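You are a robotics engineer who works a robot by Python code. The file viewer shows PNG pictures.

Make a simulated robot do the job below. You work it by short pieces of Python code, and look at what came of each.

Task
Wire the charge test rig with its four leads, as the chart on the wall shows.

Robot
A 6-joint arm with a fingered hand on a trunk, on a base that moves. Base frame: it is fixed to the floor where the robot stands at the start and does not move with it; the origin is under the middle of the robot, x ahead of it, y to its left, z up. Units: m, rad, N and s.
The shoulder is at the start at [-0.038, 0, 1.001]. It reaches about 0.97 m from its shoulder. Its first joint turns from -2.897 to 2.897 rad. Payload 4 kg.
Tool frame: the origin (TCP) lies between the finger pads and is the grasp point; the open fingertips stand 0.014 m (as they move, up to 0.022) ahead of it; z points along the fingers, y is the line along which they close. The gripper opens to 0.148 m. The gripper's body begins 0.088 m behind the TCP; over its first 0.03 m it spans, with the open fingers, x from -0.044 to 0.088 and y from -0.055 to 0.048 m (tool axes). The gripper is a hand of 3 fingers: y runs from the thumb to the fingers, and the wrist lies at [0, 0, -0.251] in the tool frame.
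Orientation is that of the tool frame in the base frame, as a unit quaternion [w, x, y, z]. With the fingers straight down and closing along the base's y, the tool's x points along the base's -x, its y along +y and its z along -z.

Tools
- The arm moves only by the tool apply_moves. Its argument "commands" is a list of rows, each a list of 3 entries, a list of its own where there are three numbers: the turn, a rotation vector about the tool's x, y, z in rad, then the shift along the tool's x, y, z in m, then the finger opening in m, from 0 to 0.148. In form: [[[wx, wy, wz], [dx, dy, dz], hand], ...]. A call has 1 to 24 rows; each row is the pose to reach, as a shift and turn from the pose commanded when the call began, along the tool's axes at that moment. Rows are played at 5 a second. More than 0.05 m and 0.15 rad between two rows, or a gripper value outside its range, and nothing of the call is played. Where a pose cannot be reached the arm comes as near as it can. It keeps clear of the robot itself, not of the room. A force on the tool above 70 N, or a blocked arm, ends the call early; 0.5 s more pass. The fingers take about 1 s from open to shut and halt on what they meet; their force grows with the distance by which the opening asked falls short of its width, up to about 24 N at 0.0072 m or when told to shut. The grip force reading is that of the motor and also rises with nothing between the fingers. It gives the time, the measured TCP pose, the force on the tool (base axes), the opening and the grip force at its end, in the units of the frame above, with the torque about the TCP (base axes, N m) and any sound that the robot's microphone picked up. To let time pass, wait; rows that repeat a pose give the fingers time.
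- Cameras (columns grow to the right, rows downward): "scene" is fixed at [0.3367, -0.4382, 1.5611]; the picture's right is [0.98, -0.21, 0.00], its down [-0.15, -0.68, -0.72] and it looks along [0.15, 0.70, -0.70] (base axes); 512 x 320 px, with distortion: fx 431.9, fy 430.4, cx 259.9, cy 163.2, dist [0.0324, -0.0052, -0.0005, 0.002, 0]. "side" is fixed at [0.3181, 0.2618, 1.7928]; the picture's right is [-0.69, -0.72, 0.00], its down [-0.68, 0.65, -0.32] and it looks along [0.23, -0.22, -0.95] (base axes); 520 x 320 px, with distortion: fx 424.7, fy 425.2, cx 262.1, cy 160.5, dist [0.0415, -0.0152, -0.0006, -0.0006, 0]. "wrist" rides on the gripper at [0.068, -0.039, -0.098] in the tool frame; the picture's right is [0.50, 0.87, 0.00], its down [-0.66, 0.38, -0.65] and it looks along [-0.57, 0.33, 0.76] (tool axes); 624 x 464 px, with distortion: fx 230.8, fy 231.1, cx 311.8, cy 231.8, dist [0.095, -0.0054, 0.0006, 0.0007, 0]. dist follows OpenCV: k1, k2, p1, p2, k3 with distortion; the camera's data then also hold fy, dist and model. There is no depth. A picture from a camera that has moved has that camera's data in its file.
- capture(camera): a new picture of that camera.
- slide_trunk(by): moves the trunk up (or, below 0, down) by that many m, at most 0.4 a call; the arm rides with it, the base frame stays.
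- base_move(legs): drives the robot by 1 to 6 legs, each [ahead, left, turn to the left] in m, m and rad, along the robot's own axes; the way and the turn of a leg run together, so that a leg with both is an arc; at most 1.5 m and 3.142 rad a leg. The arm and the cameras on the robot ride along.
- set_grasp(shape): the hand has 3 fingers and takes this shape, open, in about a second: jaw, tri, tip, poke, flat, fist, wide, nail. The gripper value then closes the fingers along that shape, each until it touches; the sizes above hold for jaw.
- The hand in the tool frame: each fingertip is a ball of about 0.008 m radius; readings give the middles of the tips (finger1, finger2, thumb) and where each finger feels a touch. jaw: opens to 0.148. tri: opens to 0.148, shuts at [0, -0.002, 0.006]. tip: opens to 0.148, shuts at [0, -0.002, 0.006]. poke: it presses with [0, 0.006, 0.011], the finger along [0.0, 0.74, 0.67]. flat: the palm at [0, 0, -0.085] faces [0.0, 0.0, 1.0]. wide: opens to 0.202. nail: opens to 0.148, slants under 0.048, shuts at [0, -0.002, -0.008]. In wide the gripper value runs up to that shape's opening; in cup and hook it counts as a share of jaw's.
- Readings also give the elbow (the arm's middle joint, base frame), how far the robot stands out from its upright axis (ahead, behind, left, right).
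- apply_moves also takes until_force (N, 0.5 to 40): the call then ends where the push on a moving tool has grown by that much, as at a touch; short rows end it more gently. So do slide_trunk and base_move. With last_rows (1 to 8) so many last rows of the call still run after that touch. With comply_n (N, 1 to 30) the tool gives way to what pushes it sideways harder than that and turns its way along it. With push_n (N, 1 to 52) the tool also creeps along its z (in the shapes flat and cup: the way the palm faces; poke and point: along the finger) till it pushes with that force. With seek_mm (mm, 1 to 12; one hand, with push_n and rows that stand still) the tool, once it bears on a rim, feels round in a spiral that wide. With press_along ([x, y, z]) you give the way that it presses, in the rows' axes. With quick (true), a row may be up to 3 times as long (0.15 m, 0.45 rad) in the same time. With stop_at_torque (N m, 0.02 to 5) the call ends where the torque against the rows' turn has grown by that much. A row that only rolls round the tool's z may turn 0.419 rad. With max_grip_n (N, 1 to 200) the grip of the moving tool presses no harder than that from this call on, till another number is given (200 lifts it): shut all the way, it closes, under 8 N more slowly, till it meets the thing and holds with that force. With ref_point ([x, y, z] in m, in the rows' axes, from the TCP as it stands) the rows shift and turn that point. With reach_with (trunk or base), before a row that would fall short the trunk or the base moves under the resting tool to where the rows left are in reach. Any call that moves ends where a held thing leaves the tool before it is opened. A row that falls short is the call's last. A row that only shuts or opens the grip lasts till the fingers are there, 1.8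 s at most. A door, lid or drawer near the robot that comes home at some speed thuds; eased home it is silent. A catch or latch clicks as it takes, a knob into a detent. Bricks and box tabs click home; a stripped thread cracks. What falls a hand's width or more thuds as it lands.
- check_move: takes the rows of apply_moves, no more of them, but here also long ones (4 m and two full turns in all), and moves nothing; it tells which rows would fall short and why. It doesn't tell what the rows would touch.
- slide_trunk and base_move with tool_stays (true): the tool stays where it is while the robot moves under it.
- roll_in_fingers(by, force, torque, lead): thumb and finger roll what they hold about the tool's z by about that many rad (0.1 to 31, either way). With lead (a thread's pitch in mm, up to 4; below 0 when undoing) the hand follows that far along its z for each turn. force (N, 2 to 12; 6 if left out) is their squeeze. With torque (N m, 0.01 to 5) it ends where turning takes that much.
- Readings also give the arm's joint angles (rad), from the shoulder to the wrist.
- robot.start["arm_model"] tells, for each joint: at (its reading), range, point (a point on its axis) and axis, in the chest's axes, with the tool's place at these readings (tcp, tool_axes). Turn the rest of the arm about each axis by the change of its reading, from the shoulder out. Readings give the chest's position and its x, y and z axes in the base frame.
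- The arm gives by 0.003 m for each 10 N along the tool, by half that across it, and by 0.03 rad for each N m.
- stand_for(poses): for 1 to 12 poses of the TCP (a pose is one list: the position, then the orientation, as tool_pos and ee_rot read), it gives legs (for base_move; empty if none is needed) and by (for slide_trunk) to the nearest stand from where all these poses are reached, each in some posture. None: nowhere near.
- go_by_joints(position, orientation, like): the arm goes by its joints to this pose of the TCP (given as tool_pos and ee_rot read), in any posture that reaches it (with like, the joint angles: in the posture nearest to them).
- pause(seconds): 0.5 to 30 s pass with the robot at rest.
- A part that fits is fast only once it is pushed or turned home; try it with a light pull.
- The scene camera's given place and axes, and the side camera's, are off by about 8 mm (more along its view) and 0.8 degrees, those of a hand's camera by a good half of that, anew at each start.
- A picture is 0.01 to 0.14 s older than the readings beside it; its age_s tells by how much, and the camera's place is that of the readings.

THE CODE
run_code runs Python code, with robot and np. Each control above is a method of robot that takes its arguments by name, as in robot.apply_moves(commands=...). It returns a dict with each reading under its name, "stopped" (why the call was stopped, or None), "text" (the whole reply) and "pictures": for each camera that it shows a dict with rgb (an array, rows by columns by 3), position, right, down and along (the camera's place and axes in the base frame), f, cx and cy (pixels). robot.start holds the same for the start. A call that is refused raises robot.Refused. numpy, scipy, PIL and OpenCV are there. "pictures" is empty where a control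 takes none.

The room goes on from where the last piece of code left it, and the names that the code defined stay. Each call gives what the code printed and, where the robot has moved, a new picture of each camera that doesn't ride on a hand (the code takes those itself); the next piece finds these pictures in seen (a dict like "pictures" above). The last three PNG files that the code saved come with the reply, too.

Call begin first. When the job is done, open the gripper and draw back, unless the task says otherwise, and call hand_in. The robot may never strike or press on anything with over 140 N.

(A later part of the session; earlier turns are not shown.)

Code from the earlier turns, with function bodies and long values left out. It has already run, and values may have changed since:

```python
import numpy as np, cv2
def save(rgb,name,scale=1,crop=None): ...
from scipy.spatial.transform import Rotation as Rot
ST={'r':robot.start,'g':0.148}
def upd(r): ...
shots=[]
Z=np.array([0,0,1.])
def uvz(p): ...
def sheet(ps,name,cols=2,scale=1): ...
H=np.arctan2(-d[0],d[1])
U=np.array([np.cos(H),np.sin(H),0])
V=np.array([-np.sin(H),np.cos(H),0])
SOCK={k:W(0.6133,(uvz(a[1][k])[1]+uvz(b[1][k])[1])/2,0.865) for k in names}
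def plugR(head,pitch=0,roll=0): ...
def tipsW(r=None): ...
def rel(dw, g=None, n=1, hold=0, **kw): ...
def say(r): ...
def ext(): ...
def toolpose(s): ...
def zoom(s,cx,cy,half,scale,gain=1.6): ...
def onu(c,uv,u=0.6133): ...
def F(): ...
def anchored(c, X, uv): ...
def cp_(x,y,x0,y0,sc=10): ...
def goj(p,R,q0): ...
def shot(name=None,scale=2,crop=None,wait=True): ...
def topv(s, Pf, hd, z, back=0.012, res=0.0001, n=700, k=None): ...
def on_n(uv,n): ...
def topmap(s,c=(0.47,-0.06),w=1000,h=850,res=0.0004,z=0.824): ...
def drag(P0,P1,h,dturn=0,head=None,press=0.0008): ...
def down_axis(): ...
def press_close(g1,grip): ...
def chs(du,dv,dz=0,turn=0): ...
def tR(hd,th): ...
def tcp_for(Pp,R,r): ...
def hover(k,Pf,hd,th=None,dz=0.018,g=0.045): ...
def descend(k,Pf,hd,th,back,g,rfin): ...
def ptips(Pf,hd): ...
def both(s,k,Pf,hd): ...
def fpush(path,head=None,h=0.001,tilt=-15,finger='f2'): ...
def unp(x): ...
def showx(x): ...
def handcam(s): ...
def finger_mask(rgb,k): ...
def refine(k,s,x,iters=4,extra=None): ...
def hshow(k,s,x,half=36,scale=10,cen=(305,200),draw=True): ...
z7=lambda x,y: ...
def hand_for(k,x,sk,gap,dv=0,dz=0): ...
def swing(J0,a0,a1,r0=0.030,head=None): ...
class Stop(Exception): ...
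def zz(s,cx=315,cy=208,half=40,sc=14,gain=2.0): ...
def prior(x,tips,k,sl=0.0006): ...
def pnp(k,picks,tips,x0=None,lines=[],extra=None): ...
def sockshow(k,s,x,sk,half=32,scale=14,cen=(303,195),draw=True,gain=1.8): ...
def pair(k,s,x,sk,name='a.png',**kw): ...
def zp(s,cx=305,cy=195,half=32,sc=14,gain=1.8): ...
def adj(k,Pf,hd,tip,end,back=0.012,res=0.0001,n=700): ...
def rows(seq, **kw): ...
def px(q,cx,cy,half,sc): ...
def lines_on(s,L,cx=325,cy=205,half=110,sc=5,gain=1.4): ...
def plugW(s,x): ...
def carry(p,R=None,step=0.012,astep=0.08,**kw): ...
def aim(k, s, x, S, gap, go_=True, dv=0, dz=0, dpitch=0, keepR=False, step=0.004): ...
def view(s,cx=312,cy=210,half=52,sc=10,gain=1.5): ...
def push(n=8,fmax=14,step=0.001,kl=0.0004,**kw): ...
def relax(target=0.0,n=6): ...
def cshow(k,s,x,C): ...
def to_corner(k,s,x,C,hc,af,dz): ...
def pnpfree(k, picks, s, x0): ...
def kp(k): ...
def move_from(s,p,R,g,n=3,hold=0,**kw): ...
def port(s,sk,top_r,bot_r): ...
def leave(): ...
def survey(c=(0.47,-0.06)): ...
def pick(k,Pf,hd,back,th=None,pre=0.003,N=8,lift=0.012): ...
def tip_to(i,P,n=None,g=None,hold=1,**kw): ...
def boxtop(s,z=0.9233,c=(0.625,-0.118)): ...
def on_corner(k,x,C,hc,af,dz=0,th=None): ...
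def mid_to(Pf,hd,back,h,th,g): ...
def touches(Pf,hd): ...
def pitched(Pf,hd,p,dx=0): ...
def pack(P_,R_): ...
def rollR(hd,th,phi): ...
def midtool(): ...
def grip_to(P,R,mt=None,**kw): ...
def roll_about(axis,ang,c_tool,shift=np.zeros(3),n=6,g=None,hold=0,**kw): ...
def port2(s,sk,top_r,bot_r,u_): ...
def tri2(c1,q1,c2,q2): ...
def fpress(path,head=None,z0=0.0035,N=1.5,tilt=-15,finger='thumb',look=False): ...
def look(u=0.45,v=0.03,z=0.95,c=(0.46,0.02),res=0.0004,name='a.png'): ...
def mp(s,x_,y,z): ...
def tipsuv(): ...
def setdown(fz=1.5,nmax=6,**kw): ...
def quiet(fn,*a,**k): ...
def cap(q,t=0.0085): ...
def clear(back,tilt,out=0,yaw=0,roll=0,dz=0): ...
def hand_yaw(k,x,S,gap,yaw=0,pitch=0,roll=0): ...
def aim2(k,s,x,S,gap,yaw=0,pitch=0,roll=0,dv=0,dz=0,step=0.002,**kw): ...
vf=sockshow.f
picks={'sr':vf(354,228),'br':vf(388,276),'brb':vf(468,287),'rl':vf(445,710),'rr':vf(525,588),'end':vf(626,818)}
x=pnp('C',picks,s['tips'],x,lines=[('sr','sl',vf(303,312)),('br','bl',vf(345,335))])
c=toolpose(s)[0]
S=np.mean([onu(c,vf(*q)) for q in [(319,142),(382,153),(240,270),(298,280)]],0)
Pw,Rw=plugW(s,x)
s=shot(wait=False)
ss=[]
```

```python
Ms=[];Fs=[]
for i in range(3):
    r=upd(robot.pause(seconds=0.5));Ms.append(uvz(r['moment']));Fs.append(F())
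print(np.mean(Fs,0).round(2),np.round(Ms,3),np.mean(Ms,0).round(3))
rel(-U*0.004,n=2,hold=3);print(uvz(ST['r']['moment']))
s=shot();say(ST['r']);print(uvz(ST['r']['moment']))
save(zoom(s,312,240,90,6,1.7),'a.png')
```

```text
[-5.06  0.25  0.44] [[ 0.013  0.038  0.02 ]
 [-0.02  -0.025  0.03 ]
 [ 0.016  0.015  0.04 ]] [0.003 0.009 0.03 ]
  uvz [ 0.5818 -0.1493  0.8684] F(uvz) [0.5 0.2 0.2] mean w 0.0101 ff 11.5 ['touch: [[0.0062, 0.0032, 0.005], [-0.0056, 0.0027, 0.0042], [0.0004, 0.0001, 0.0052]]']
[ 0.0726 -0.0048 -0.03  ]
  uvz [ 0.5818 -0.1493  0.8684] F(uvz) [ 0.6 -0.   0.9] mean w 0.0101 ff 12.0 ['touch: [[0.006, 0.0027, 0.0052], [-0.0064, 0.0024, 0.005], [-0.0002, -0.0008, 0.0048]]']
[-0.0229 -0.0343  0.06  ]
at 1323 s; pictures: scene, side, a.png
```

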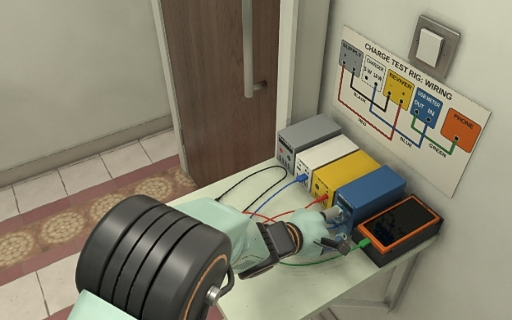

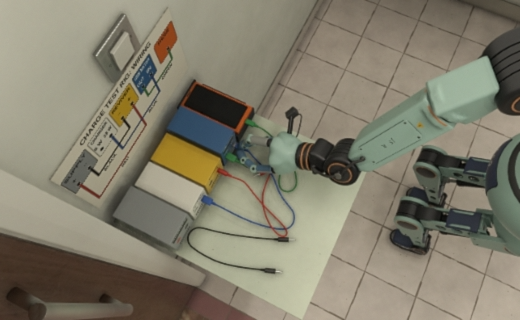

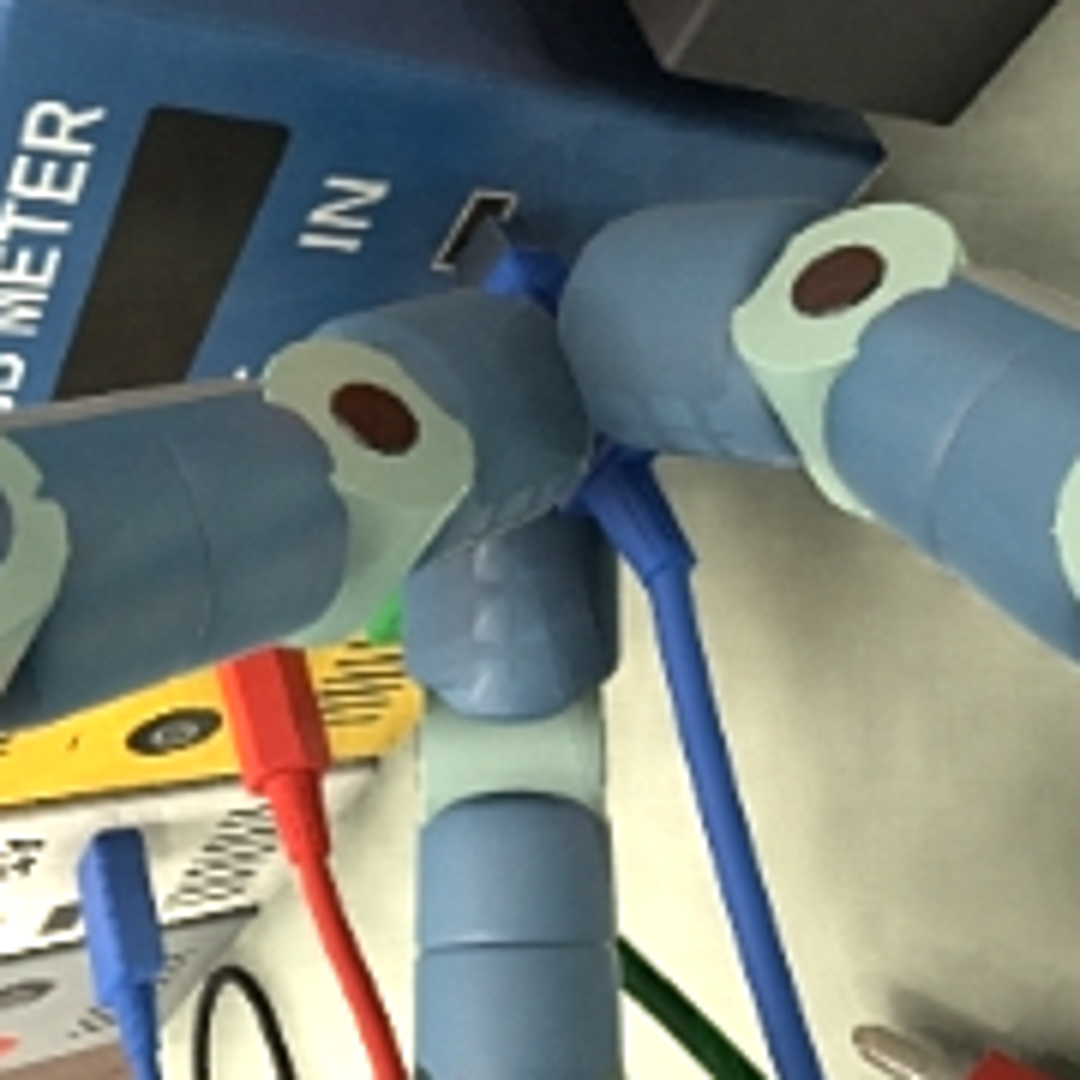

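```python
ss=[s]
for i in range(5):
    rel(U*0.0008+Z*(0.0003 if i==0 else 0),hold=3);ss.append(shot(wait=False))
    if F()[0]<-2.5 or abs(F()[1])>2: break
sheet([view(q,cx=312,cy=196,half=24,sc=12,gain=2.0) for q in ss],'b.png',cols=3)
```

```text
uvz [ 0.5818 -0.1493  0.8684] F(uvz) [0.5 0.  0.4] mean w 0.0101 ff 12.5 ['touch: [[0.0055, 0.0031, 0.0048], [-0.006, 0.0021, 0.0048], [0.0003, 0.0011, 0.0057]]']
  uvz [ 0.5824 -0.149   0.8701] F(uvz) [-1.1  0.3 -0.1] mean w 0.0101 ff 11.8 ['touch: [[0.0051, 0.0039, 0.0039], [-0.0054, 0.0017, 0.0053], [-0.0003, 0.0007, 0.0055]]']
  uvz [ 0.5847 -0.15    0.8707] F(uvz) [-2.1  0.3  0.1] mean w 0.0101 ff 12.4 ['touch: [[0.0057, 0.0024, 0.0051], [-0.0062, 0.0016, 0.0052], [-0.0001, 0.0003, 0.0053]]']
  uvz [ 0.5851 -0.1497  0.8702] F(uvz) [-2.8 -0.3  0.2] mean w 0.0101 ff 11.8 ['touch: [[0.0054, 0.003, 0.005], [-0.0055, 0.0012, 0.005], [-0.0005, 0.0015, 0.0047]]']
at 1326 s; pictures: scene, side, b.png
```

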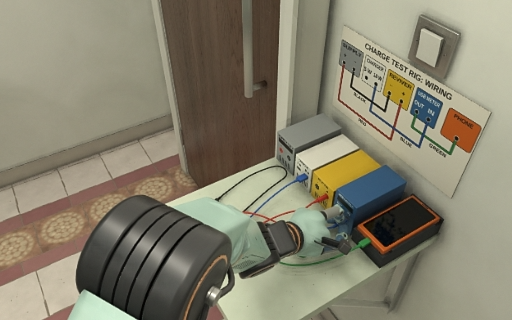

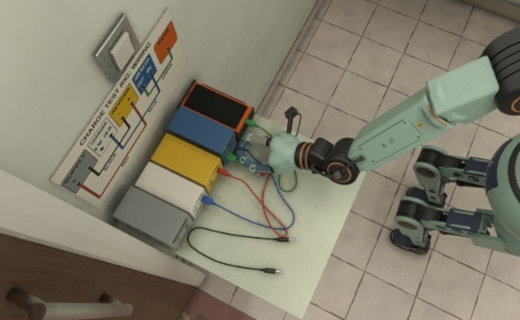

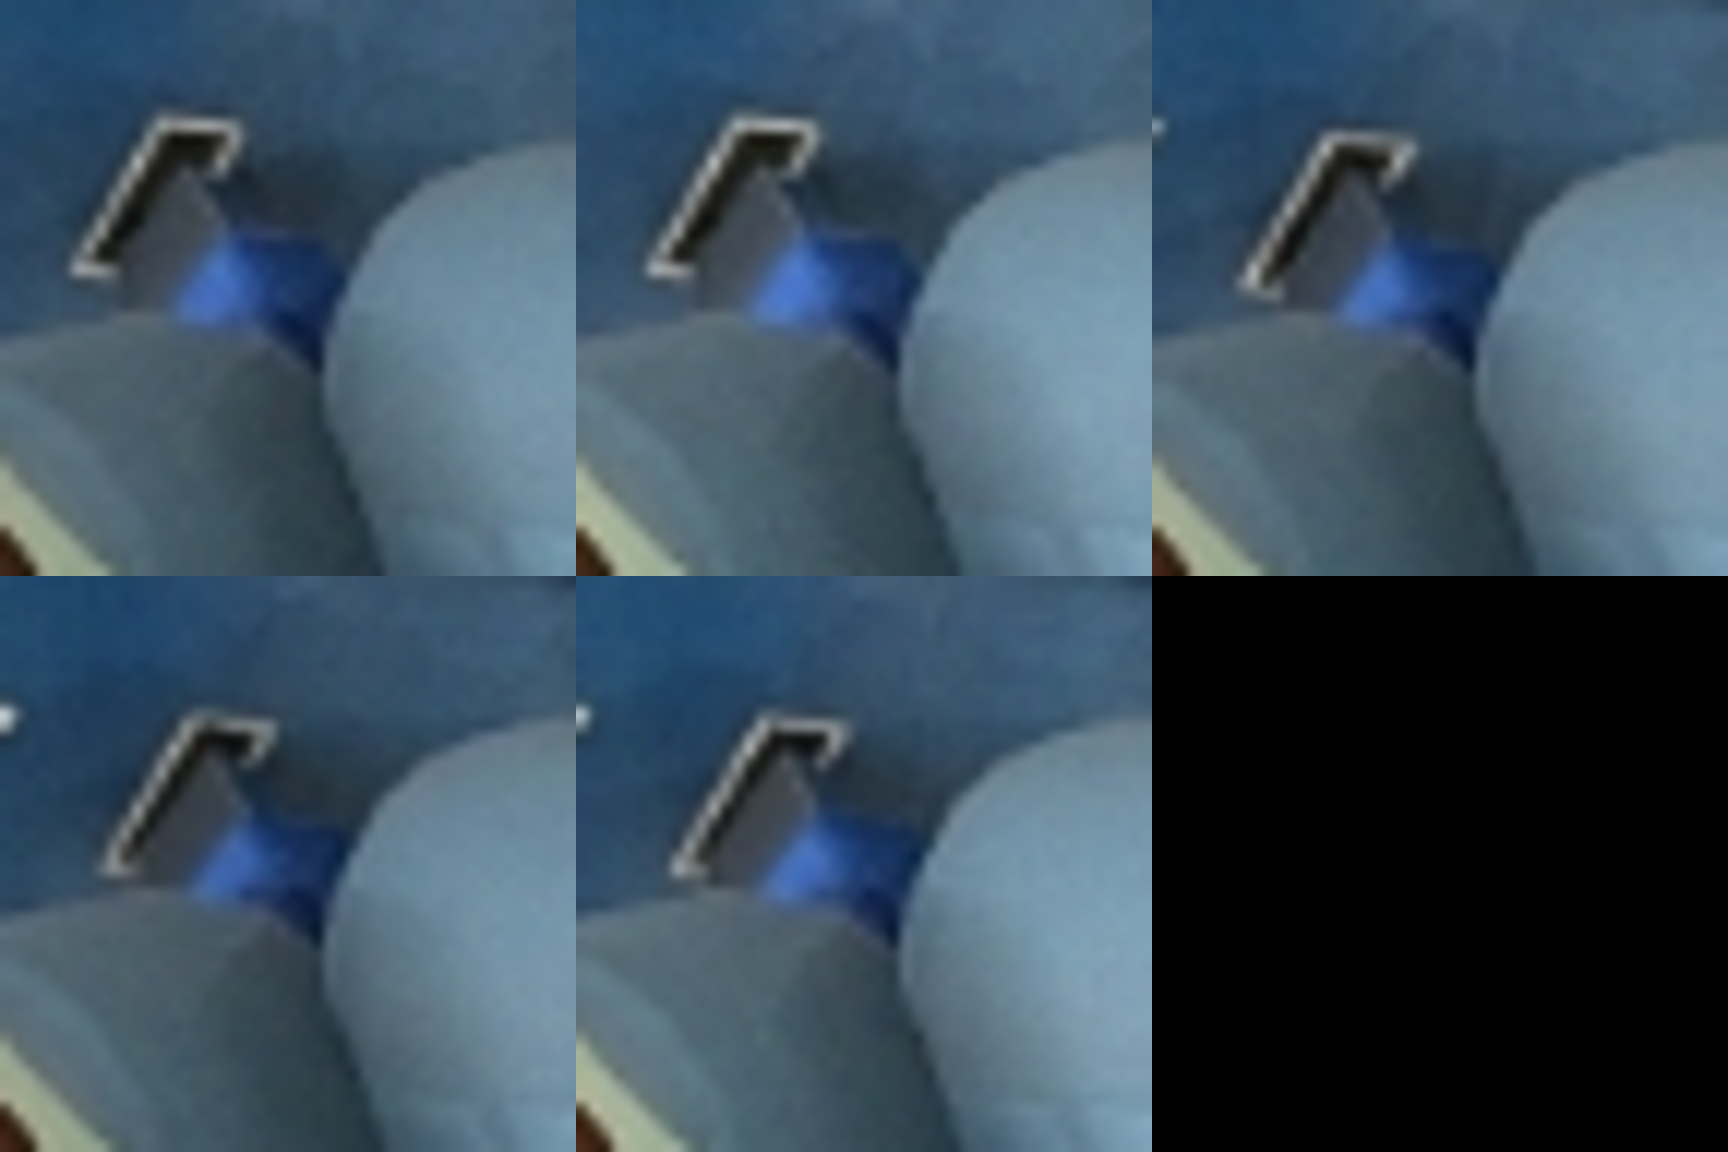

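```python
ss=[]
for i in range(6):
    r=quiet(push,1,fmax=16);print('     M',uvz(r['moment']).round(2),(np.array(r['fingertips'])*1000).round(1).tolist());ss.append(shot(wait=False))
    if F()[0]<-10 or abs(F()[1])>3 or 'heard' in r['text']: break
sheet([view(q,cx=314,cy=208,half=42,sc=7,gain=1.9) for q in ss],'a.png',cols=3)
```

```text
uvz [ 0.5848 -0.1485  0.8697] F(uvz) [-3.1 -0.2  0.1] mean w 0.0101 ff 11.9   
     M [-0.01 -0.03  0.03] [[12.2, 2.9, 3.9], [-11.0, 1.7, 5.2], [0.5, -4.6, 1.2]]
  uvz [ 0.5862 -0.1499  0.8707] F(uvz) [-4.6 -0.4  0.4] mean w 0.0102 ff 12.1   
     M [0.02 0.03 0.  ] [[12.2, 2.9, 3.9], [-11.0, 1.7, 5.2], [0.0, -3.8, 2.4]]
  uvz [ 0.5861 -0.1487  0.8686] F(uvz) [-6.2 -0.8  0.6] mean w 0.0102 ff 12.3   
     M [0.04 0.02 0.02] [[12.2, 2.9, 3.9], [-11.0, 1.7, 5.2], [0.0, -3.8, 2.4]]
  uvz [ 0.5877 -0.1495  0.8711] F(uvz) [-7.2  0.1  0.3] mean w 0.0102 ff 11.3   
     M [-0.01  0.03  0.06] [[12.2, 2.9, 3.9], [-11.0, 1.7, 5.2], [0.0, -3.8, 2.4]]
  uvz [ 0.588  -0.1493  0.871 ] F(uvz) [-8.6 -0.1  1.1] mean w 0.0102 ff 11.8   
     M [-0.05  0.02  0.  ] [[12.2, 2.9, 3.9], [-11.0, 3.7, 5.5], [0.5, -4.2, 0.7]]
  uvz [ 0.588  -0.1507  0.8705] F(uvz) [-10.2  -0.1   1. ] mean w 0.01 ff 11.9   
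     M [0.01 0.05 0.05] [[12.2, 2.9, 3.9], [-11.0, 3.7, 5.5], [0.5, -4.2, 0.7]]
at 1332 s; pictures: scene, side, a.png
```

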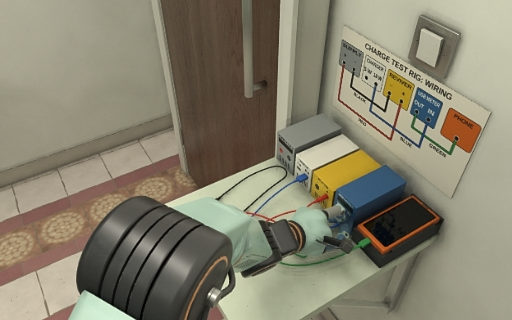

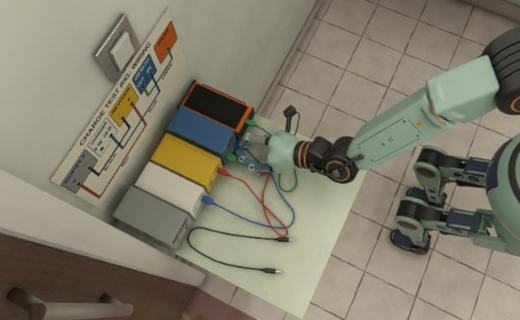

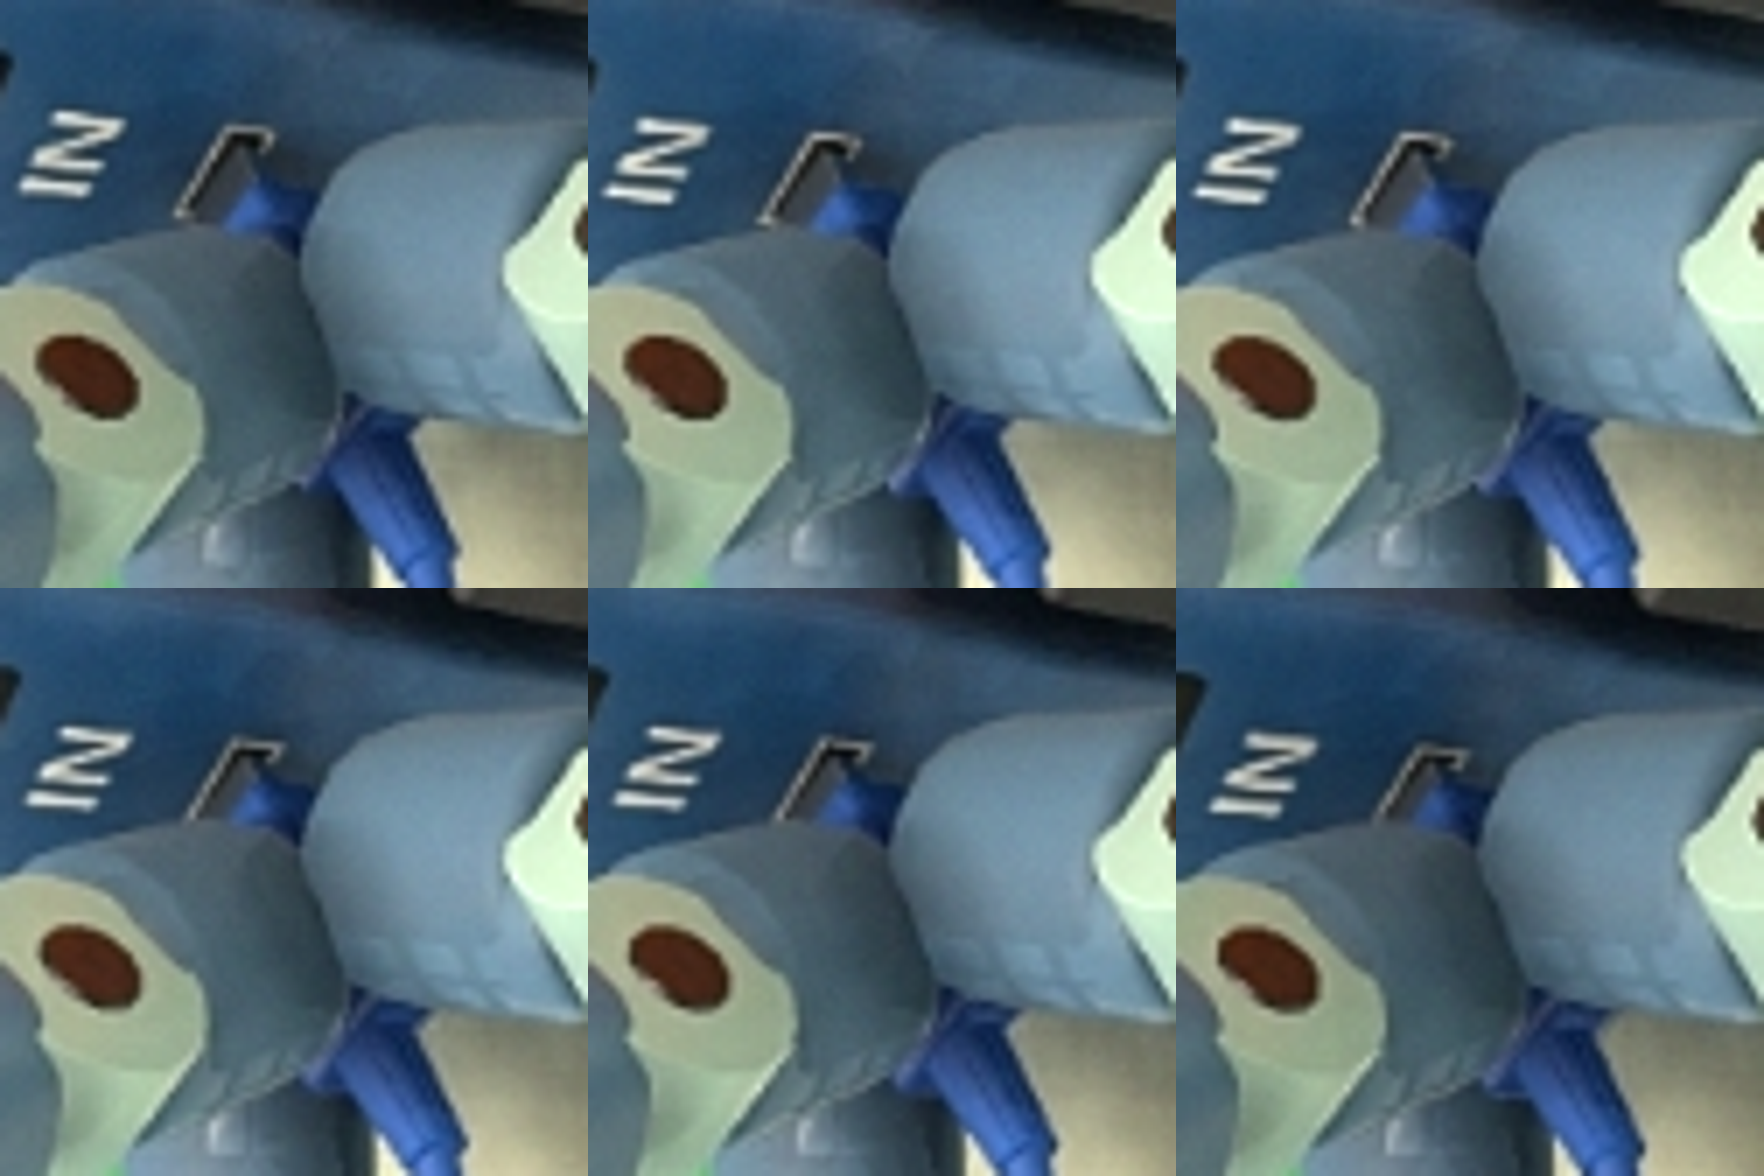

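```python
ss=[]
for i in range(6):
    r=quiet(push,1,fmax=18);print('     M',uvz(r['moment']).round(2),(np.array(r['fingertips'])*1000).round(1).tolist());ss.append(shot(wait=False))
    if F()[0]<-15.5 or abs(F()[1])>3.5 or 'heard' in r['text']: break
sheet([view(q,cx=314,cy=208,half=42,sc=7,gain=1.9) for q in ss],'b.png',cols=3)
```

```text
uvz [ 0.5884 -0.1503  0.8704] F(uvz) [-11.4  -1.1   0.6] mean w 0.01 ff 11.8   
     M [-0.03  0.04  0.03] [[12.2, 2.9, 3.9], [-11.0, 3.7, 5.5], [0.5, -4.2, 0.7]]
  uvz [ 0.5892 -0.1507  0.8719] F(uvz) [-11.1   0.2   0.7] mean w 0.01 ff 11.5   
     M [0.03 0.05 0.  ] [[11.5, 2.9, 4.9], [-11.0, 3.7, 5.5], [0.0, -2.6, 1.2]]
  uvz [ 0.5904 -0.1494  0.8723] F(uvz) [-12.3   0.2   1.3] mean w 0.0101 ff 12.6   
     M [-0.01  0.07  0.06] [[11.5, 2.9, 4.9], [-11.0, 3.7, 5.5], [0.0, -2.6, 1.2]]
  uvz [ 0.5913 -0.1498  0.8729] F(uvz) [-12.4   0.    1.9] mean w 0.0101 ff 12.0   
     M [-0.01  0.04  0.02] [[11.5, 2.9, 4.9], [-11.0, 3.7, 5.5], [0.2, -1.4, 0.6]]
  uvz [ 0.5912 -0.15    0.8734] F(uvz) [-13.1  -0.3   2.2] mean w 0.0101 ff 11.9   
     M [-0.04  0.06  0.04] [[11.5, 2.9, 4.9], [-11.0, 3.7, 5.5], [0.2, -1.4, 0.6]]
  uvz [ 0.5909 -0.1492  0.8718] F(uvz) [-13.   -0.7   1.7] mean w 0.0101 ff 12.2   
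     M [-0.01  0.06  0.02] [[11.5, 2.9, 4.9], [-11.0, 3.7, 5.5], [0.2, -1.4, 0.6]]
at 1337 s; pictures: scene, side, b.png
```

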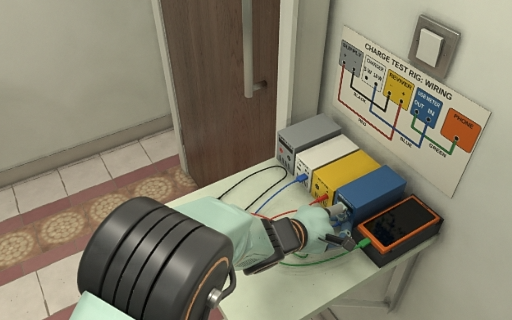

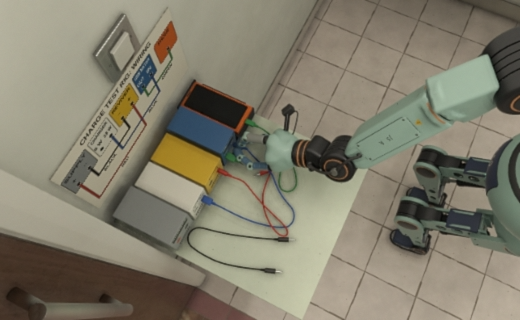

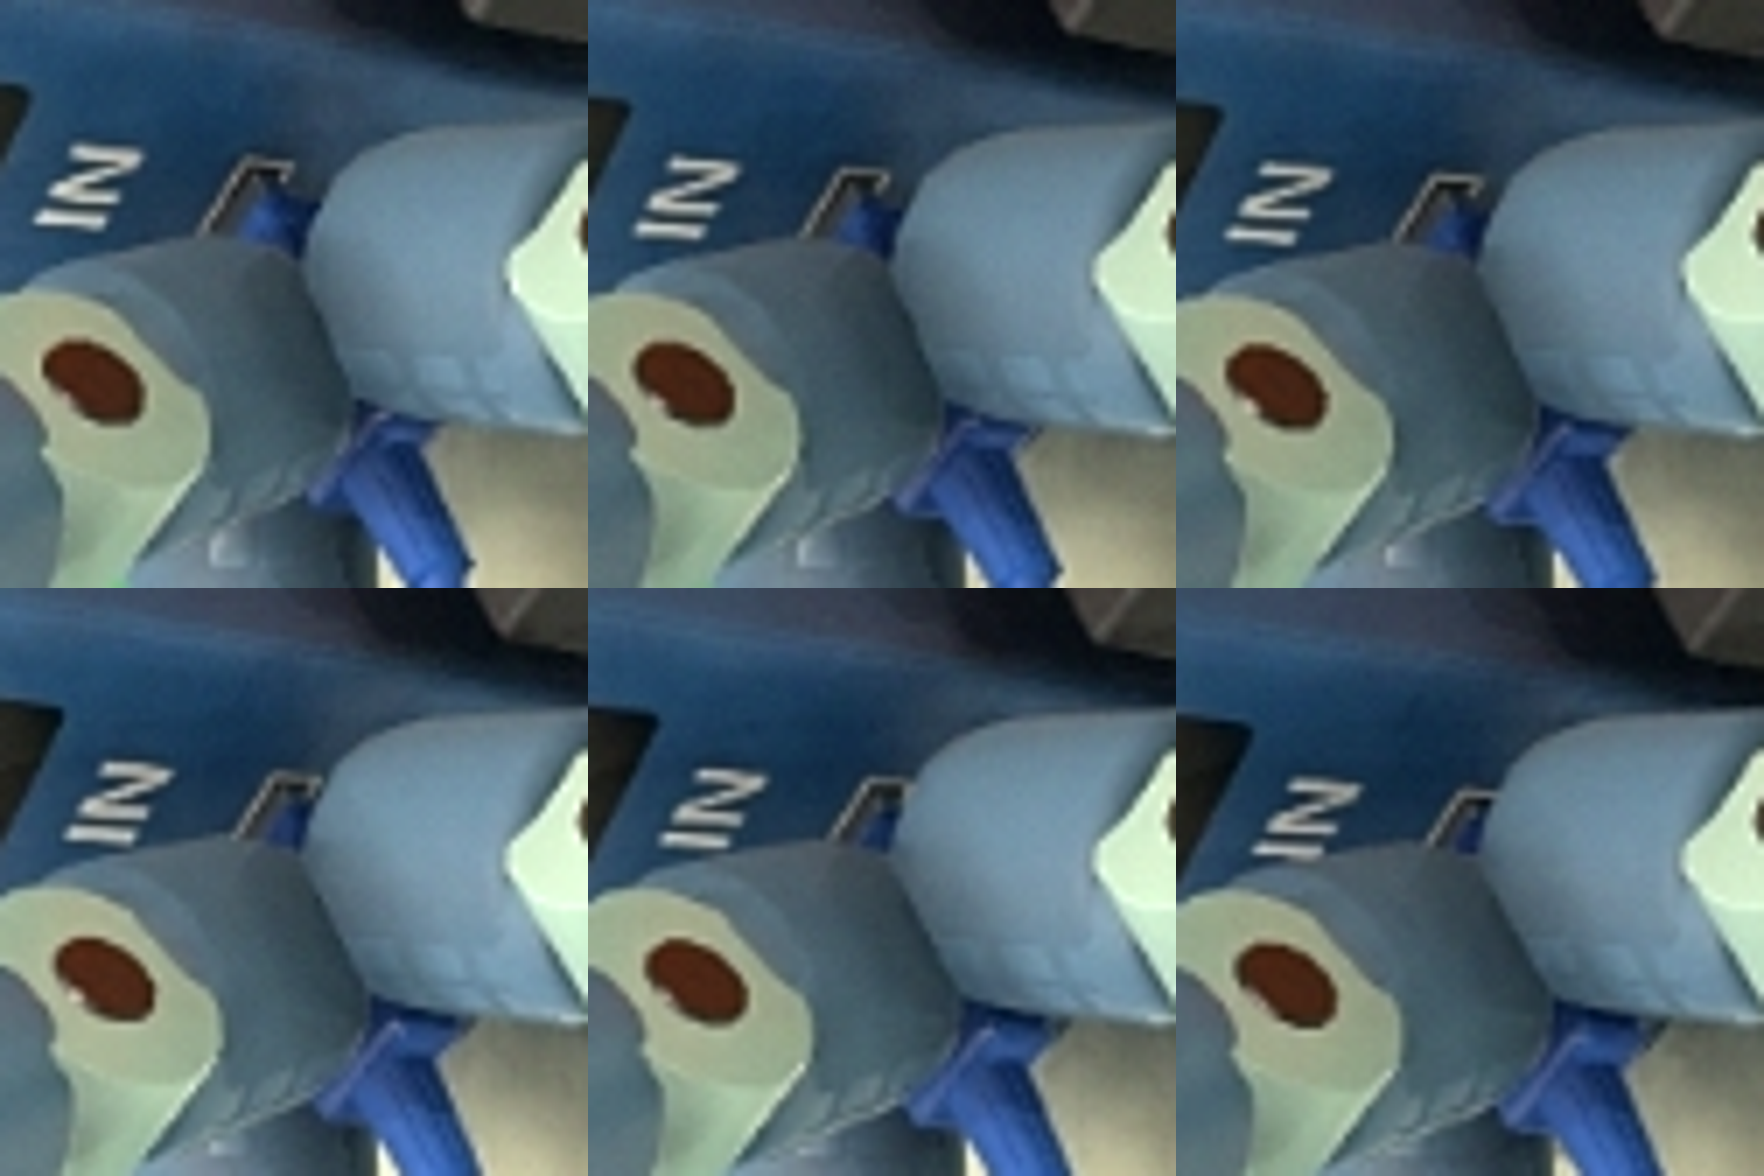

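```python
s=ss[-1]
save(view(s,cx=320,cy=215,half=46,sc=11,gain=2.0),'a.png')
```

```text
at 1337 s; pictures: a.png
```

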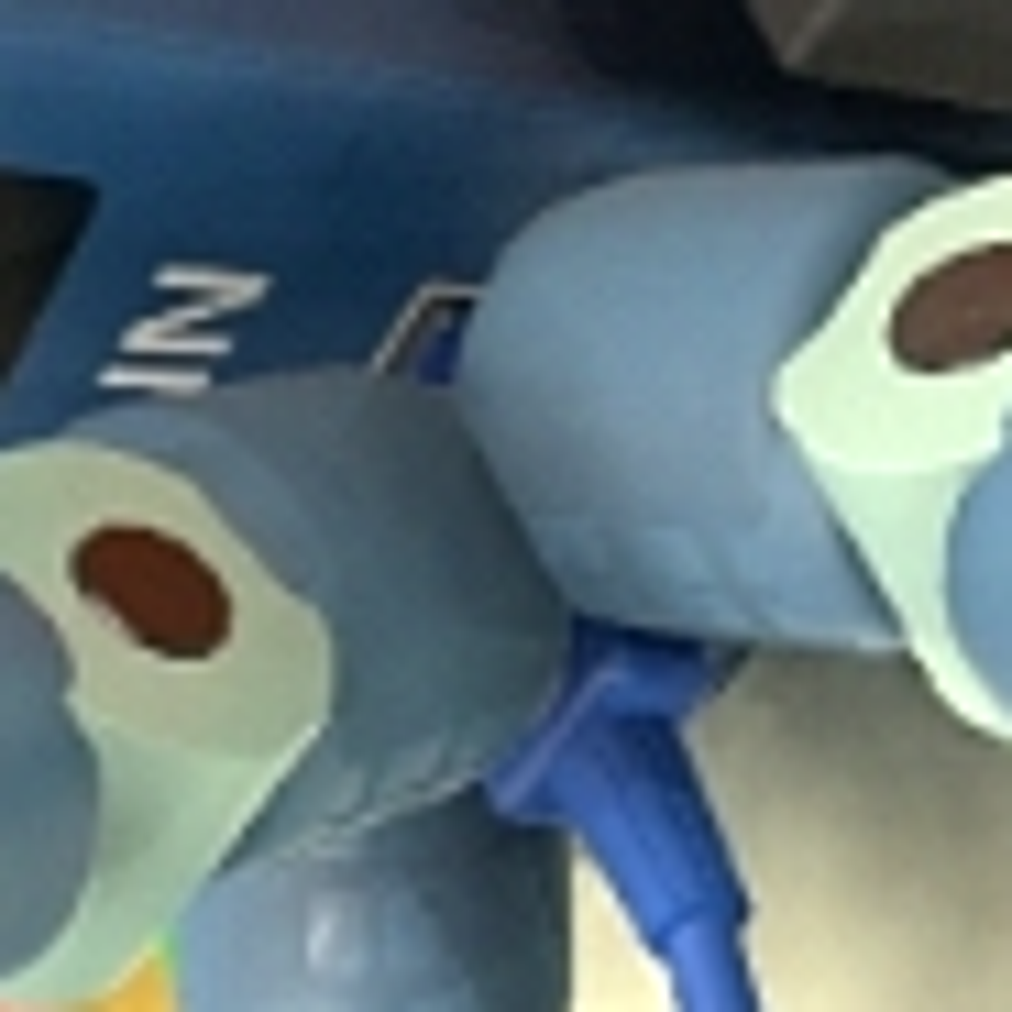

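```python
vf=view.f
picks={'br':vf(455,318),'rl':vf(497,810),'rr':vf(612,668),'rrb':vf(715,668),'end':vf(700,930)}
x2=pnp('C',picks,s['tips'],x,lines=[('br','bl',vf(420,372))])
c=toolpose(s)[0];Stl=onu(c,vf(423,288));print('rim top right',uvz(Stl),'-> socket',uvz(Stl+V*0.0052-Z*0.0021))
Pw,Rw=plugW(s,x2);print('front',uvz(Pw),'tips in plug frame',((tipsW()-Pw)@Rw*1000).round(1).tolist(),np.degrees(Rot.from_matrix(plugR(H).T@Rw).as_euler('ZYX')).round(1))
save(hshow('C',s,x2,half=46,scale=9,cen=(320,215)),'b.png')
```

```text
plug in hand: front face fwd/left/up mm [ 12.6  -0.7 -13. ] yaw,pitch,roll deg [ -0.1 -23.7  -3.1]
  res [-0.5  0.2  1.4 -0.3  0.3 -0.3  0.1  1.5 -1.1 -0.7 -0.2 -0.5 -0.  -1.
 -0.2]
  sd [0.5 0.5 0.8 1.3 1.  2.9]
rim top right [ 0.6133 -0.1515  0.8655] -> socket [ 0.6133 -0.1463  0.8634]
front [ 0.6077 -0.1491  0.8646] tips in plug frame [[-13.8, -9.4, 0.6], [-13.6, 13.1, 0.8], [-16.2, 1.6, 6.7]] [5.5 4.9 2.7]
at 1337 s; pictures: b.png
```

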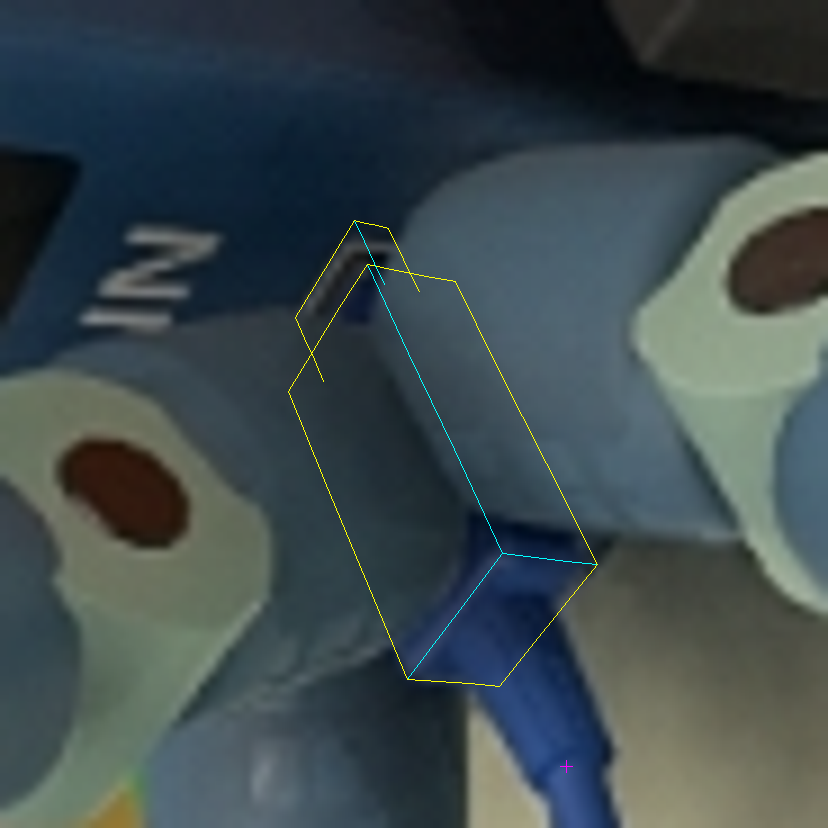

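```python
ss=[]
quiet(rel,-Z*0.0018-U*0.001+V*0.0005,hold=3);ss.append(shot(wait=False))
for i in range(10):
    quiet(rel,-U*(0.0015 if F()[0]<-4 else 0.0007),hold=3)
    if i%2==0: ss.append(shot(wait=False))
    if F()[0]>-0.3: break
ss.append(shot(wait=False));print((ss[-1]['tips']*1000).round(1).tolist())
sheet([view(q,cx=318,cy=210,half=42,sc=7,gain=2.0) for q in ss],'a.png',cols=3)
```

```text
uvz [ 0.5921 -0.1495  0.8725] F(uvz) [-12.5  -0.8   2.7] mean w 0.0101 ff 11.9   
  uvz [ 0.5914 -0.1492  0.8717] F(uvz) [-9.5 -0.4  2.6] mean w 0.0101 ff 12.2   
  uvz [ 0.5911 -0.1491  0.8717] F(uvz) [-7.7 -1.   1.5] mean w 0.01 ff 11.9   
  uvz [ 0.591  -0.1496  0.8724] F(uvz) [-4.4 -0.6  1.2] mean w 0.0099 ff 12.2   
  uvz [ 0.5904 -0.1497  0.872 ] F(uvz) [-1.6  0.1  1. ] mean w 0.0098 ff 12.2   
  uvz [ 0.5901 -0.1495  0.8711] F(uvz) [-0.9  0.1  0.7] mean w 0.0097 ff 11.9   
  uvz [ 0.5899 -0.1496  0.8707] F(uvz) [-0.3  0.4  1.2] mean w 0.0097 ff 12.3   
[[13.1, 1.9, 3.5], [-11.3, 2.4, 5.2], [0.5, -2.9, 1.1]]
at 1343 s; pictures: scene, side, a.png
```

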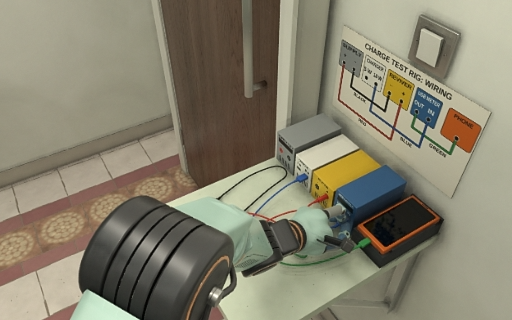

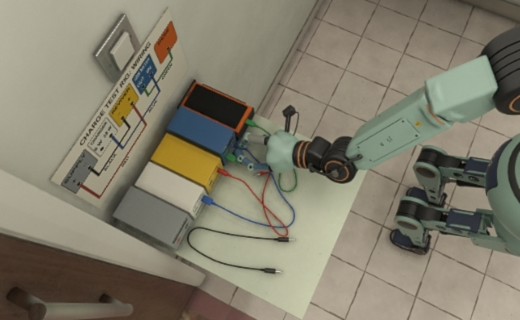

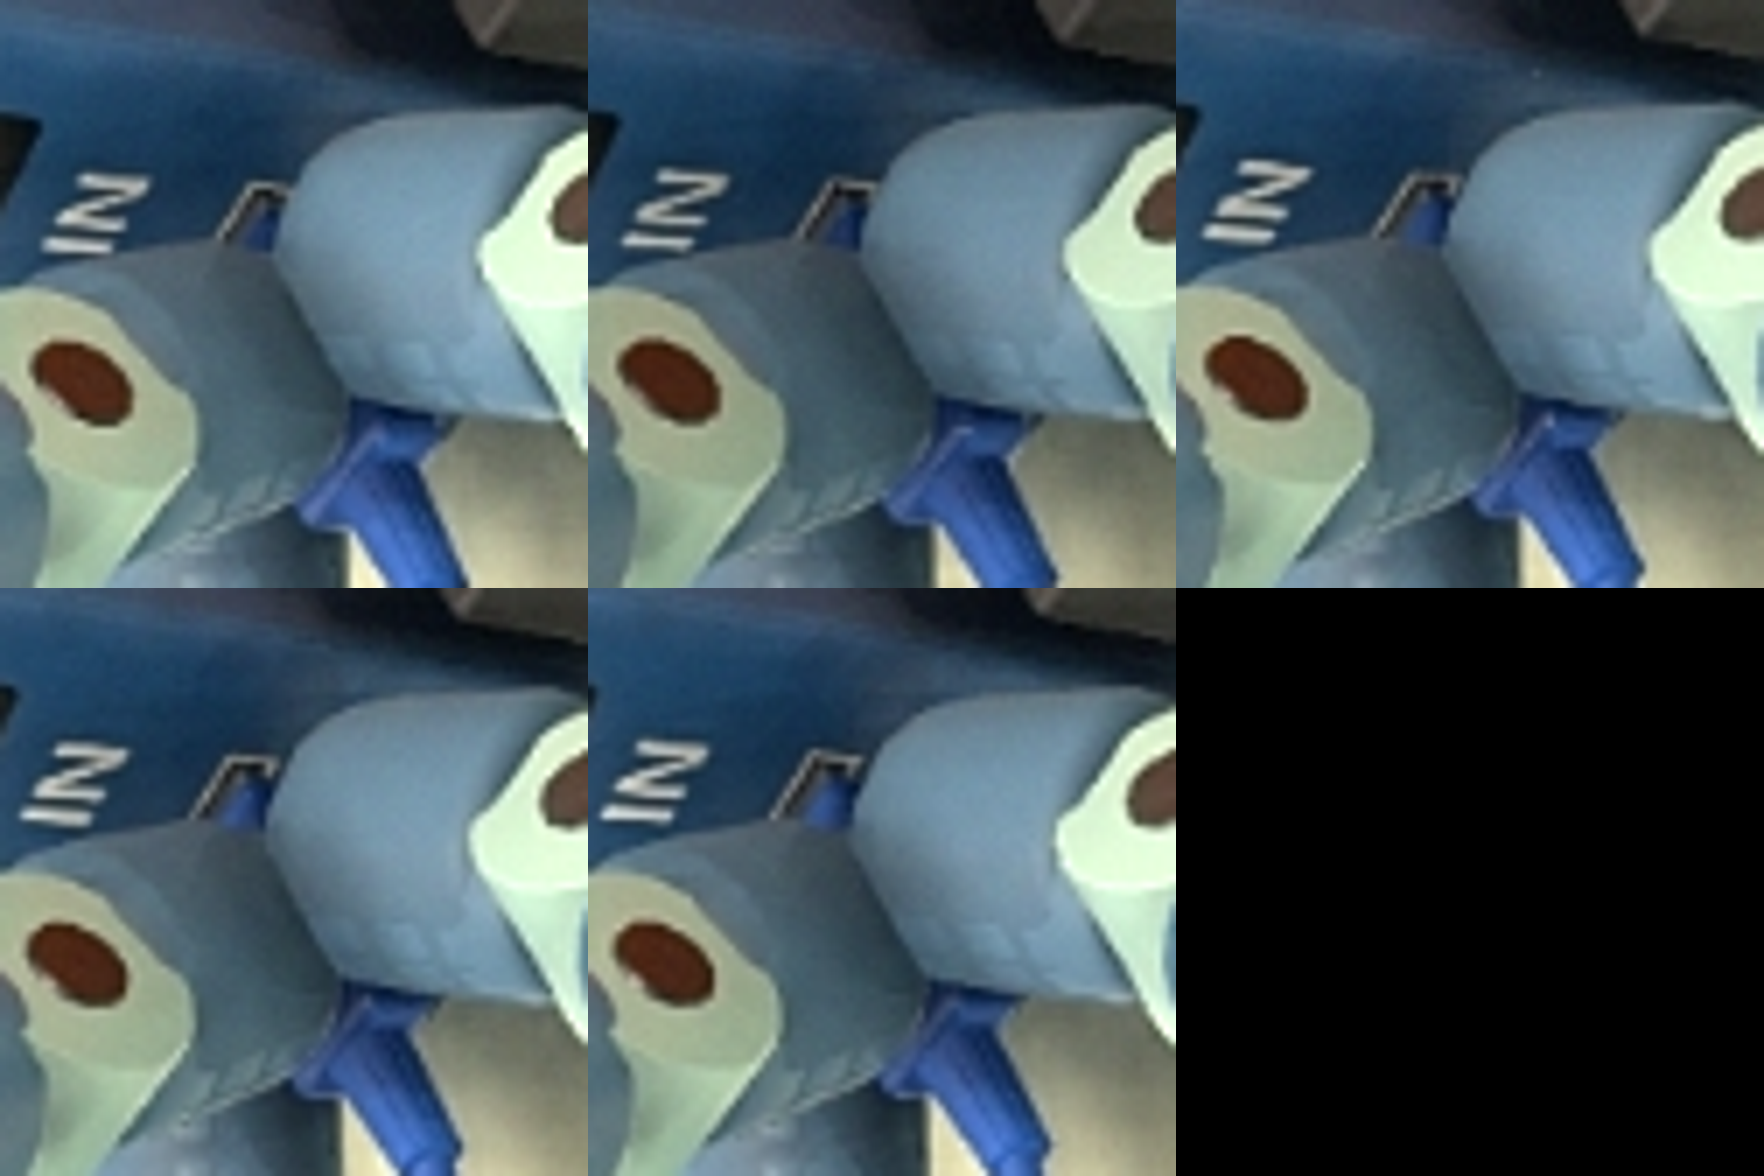

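```python
ss=[ss[-1]]
for i in range(3):
    quiet(rel,-U*0.0006,hold=4);ss.append(shot(wait=False))
    if F()[0]>0.9: break
sheet([view(q,cx=316,cy=196,half=22,sc=14,gain=2.0) for q in ss],'b.png',cols=2)
```

```text
uvz [ 0.5894 -0.1498  0.8699] F(uvz) [ 1.4 -0.5  0.8] mean w 0.0096 ff 11.5
at 1345 s; pictures: scene, side, b.png
```

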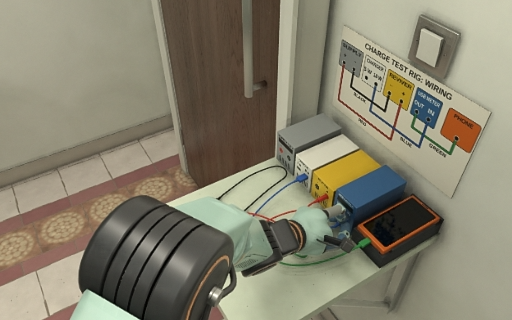

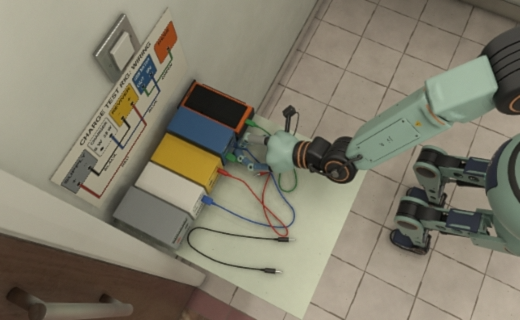

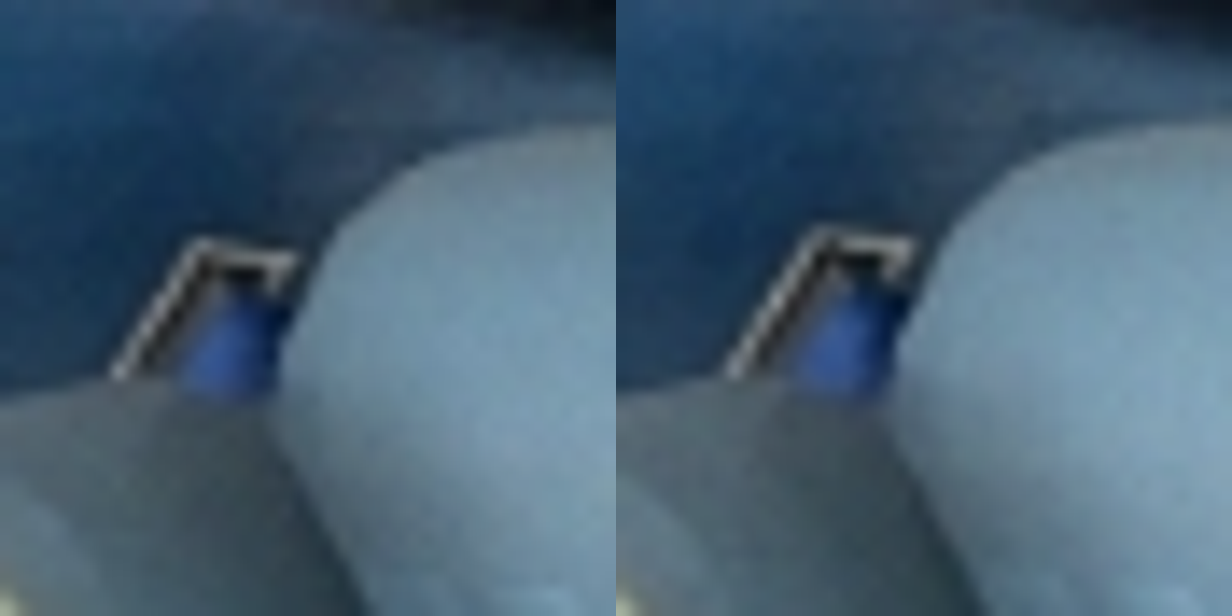

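```python
quiet(rel,U*0.0006,hold=2)
rows([(Z*0,0.016),(Z*0,0.016),(Z*0,0.016)])
s=shot();say(ST['r'])
save(view(s,cx=320,cy=212,half=48,sc=11,gain=2.0),'a.png')
```

```text
uvz [ 0.5895 -0.1498  0.8699] F(uvz) [ 0.9 -0.3  0.7] mean w 0.0096 ff 11.7   
  uvz [ 0.5896 -0.1502  0.8702] F(uvz) [ 1.1 -0.8  1. ] mean w 0.0173 ff 0.1 []
   tips [[13.4, 9.2, 6.2], [-13.5, 9.3, 5.5], [0.6, -15.9, 5.9]]
  uvz [ 0.5897 -0.1502  0.8701] F(uvz) [ 1.4 -1.7  1.3] mean w 0.0171 ff 0.1 []
at 1347 s; pictures: scene, side, a.png
```

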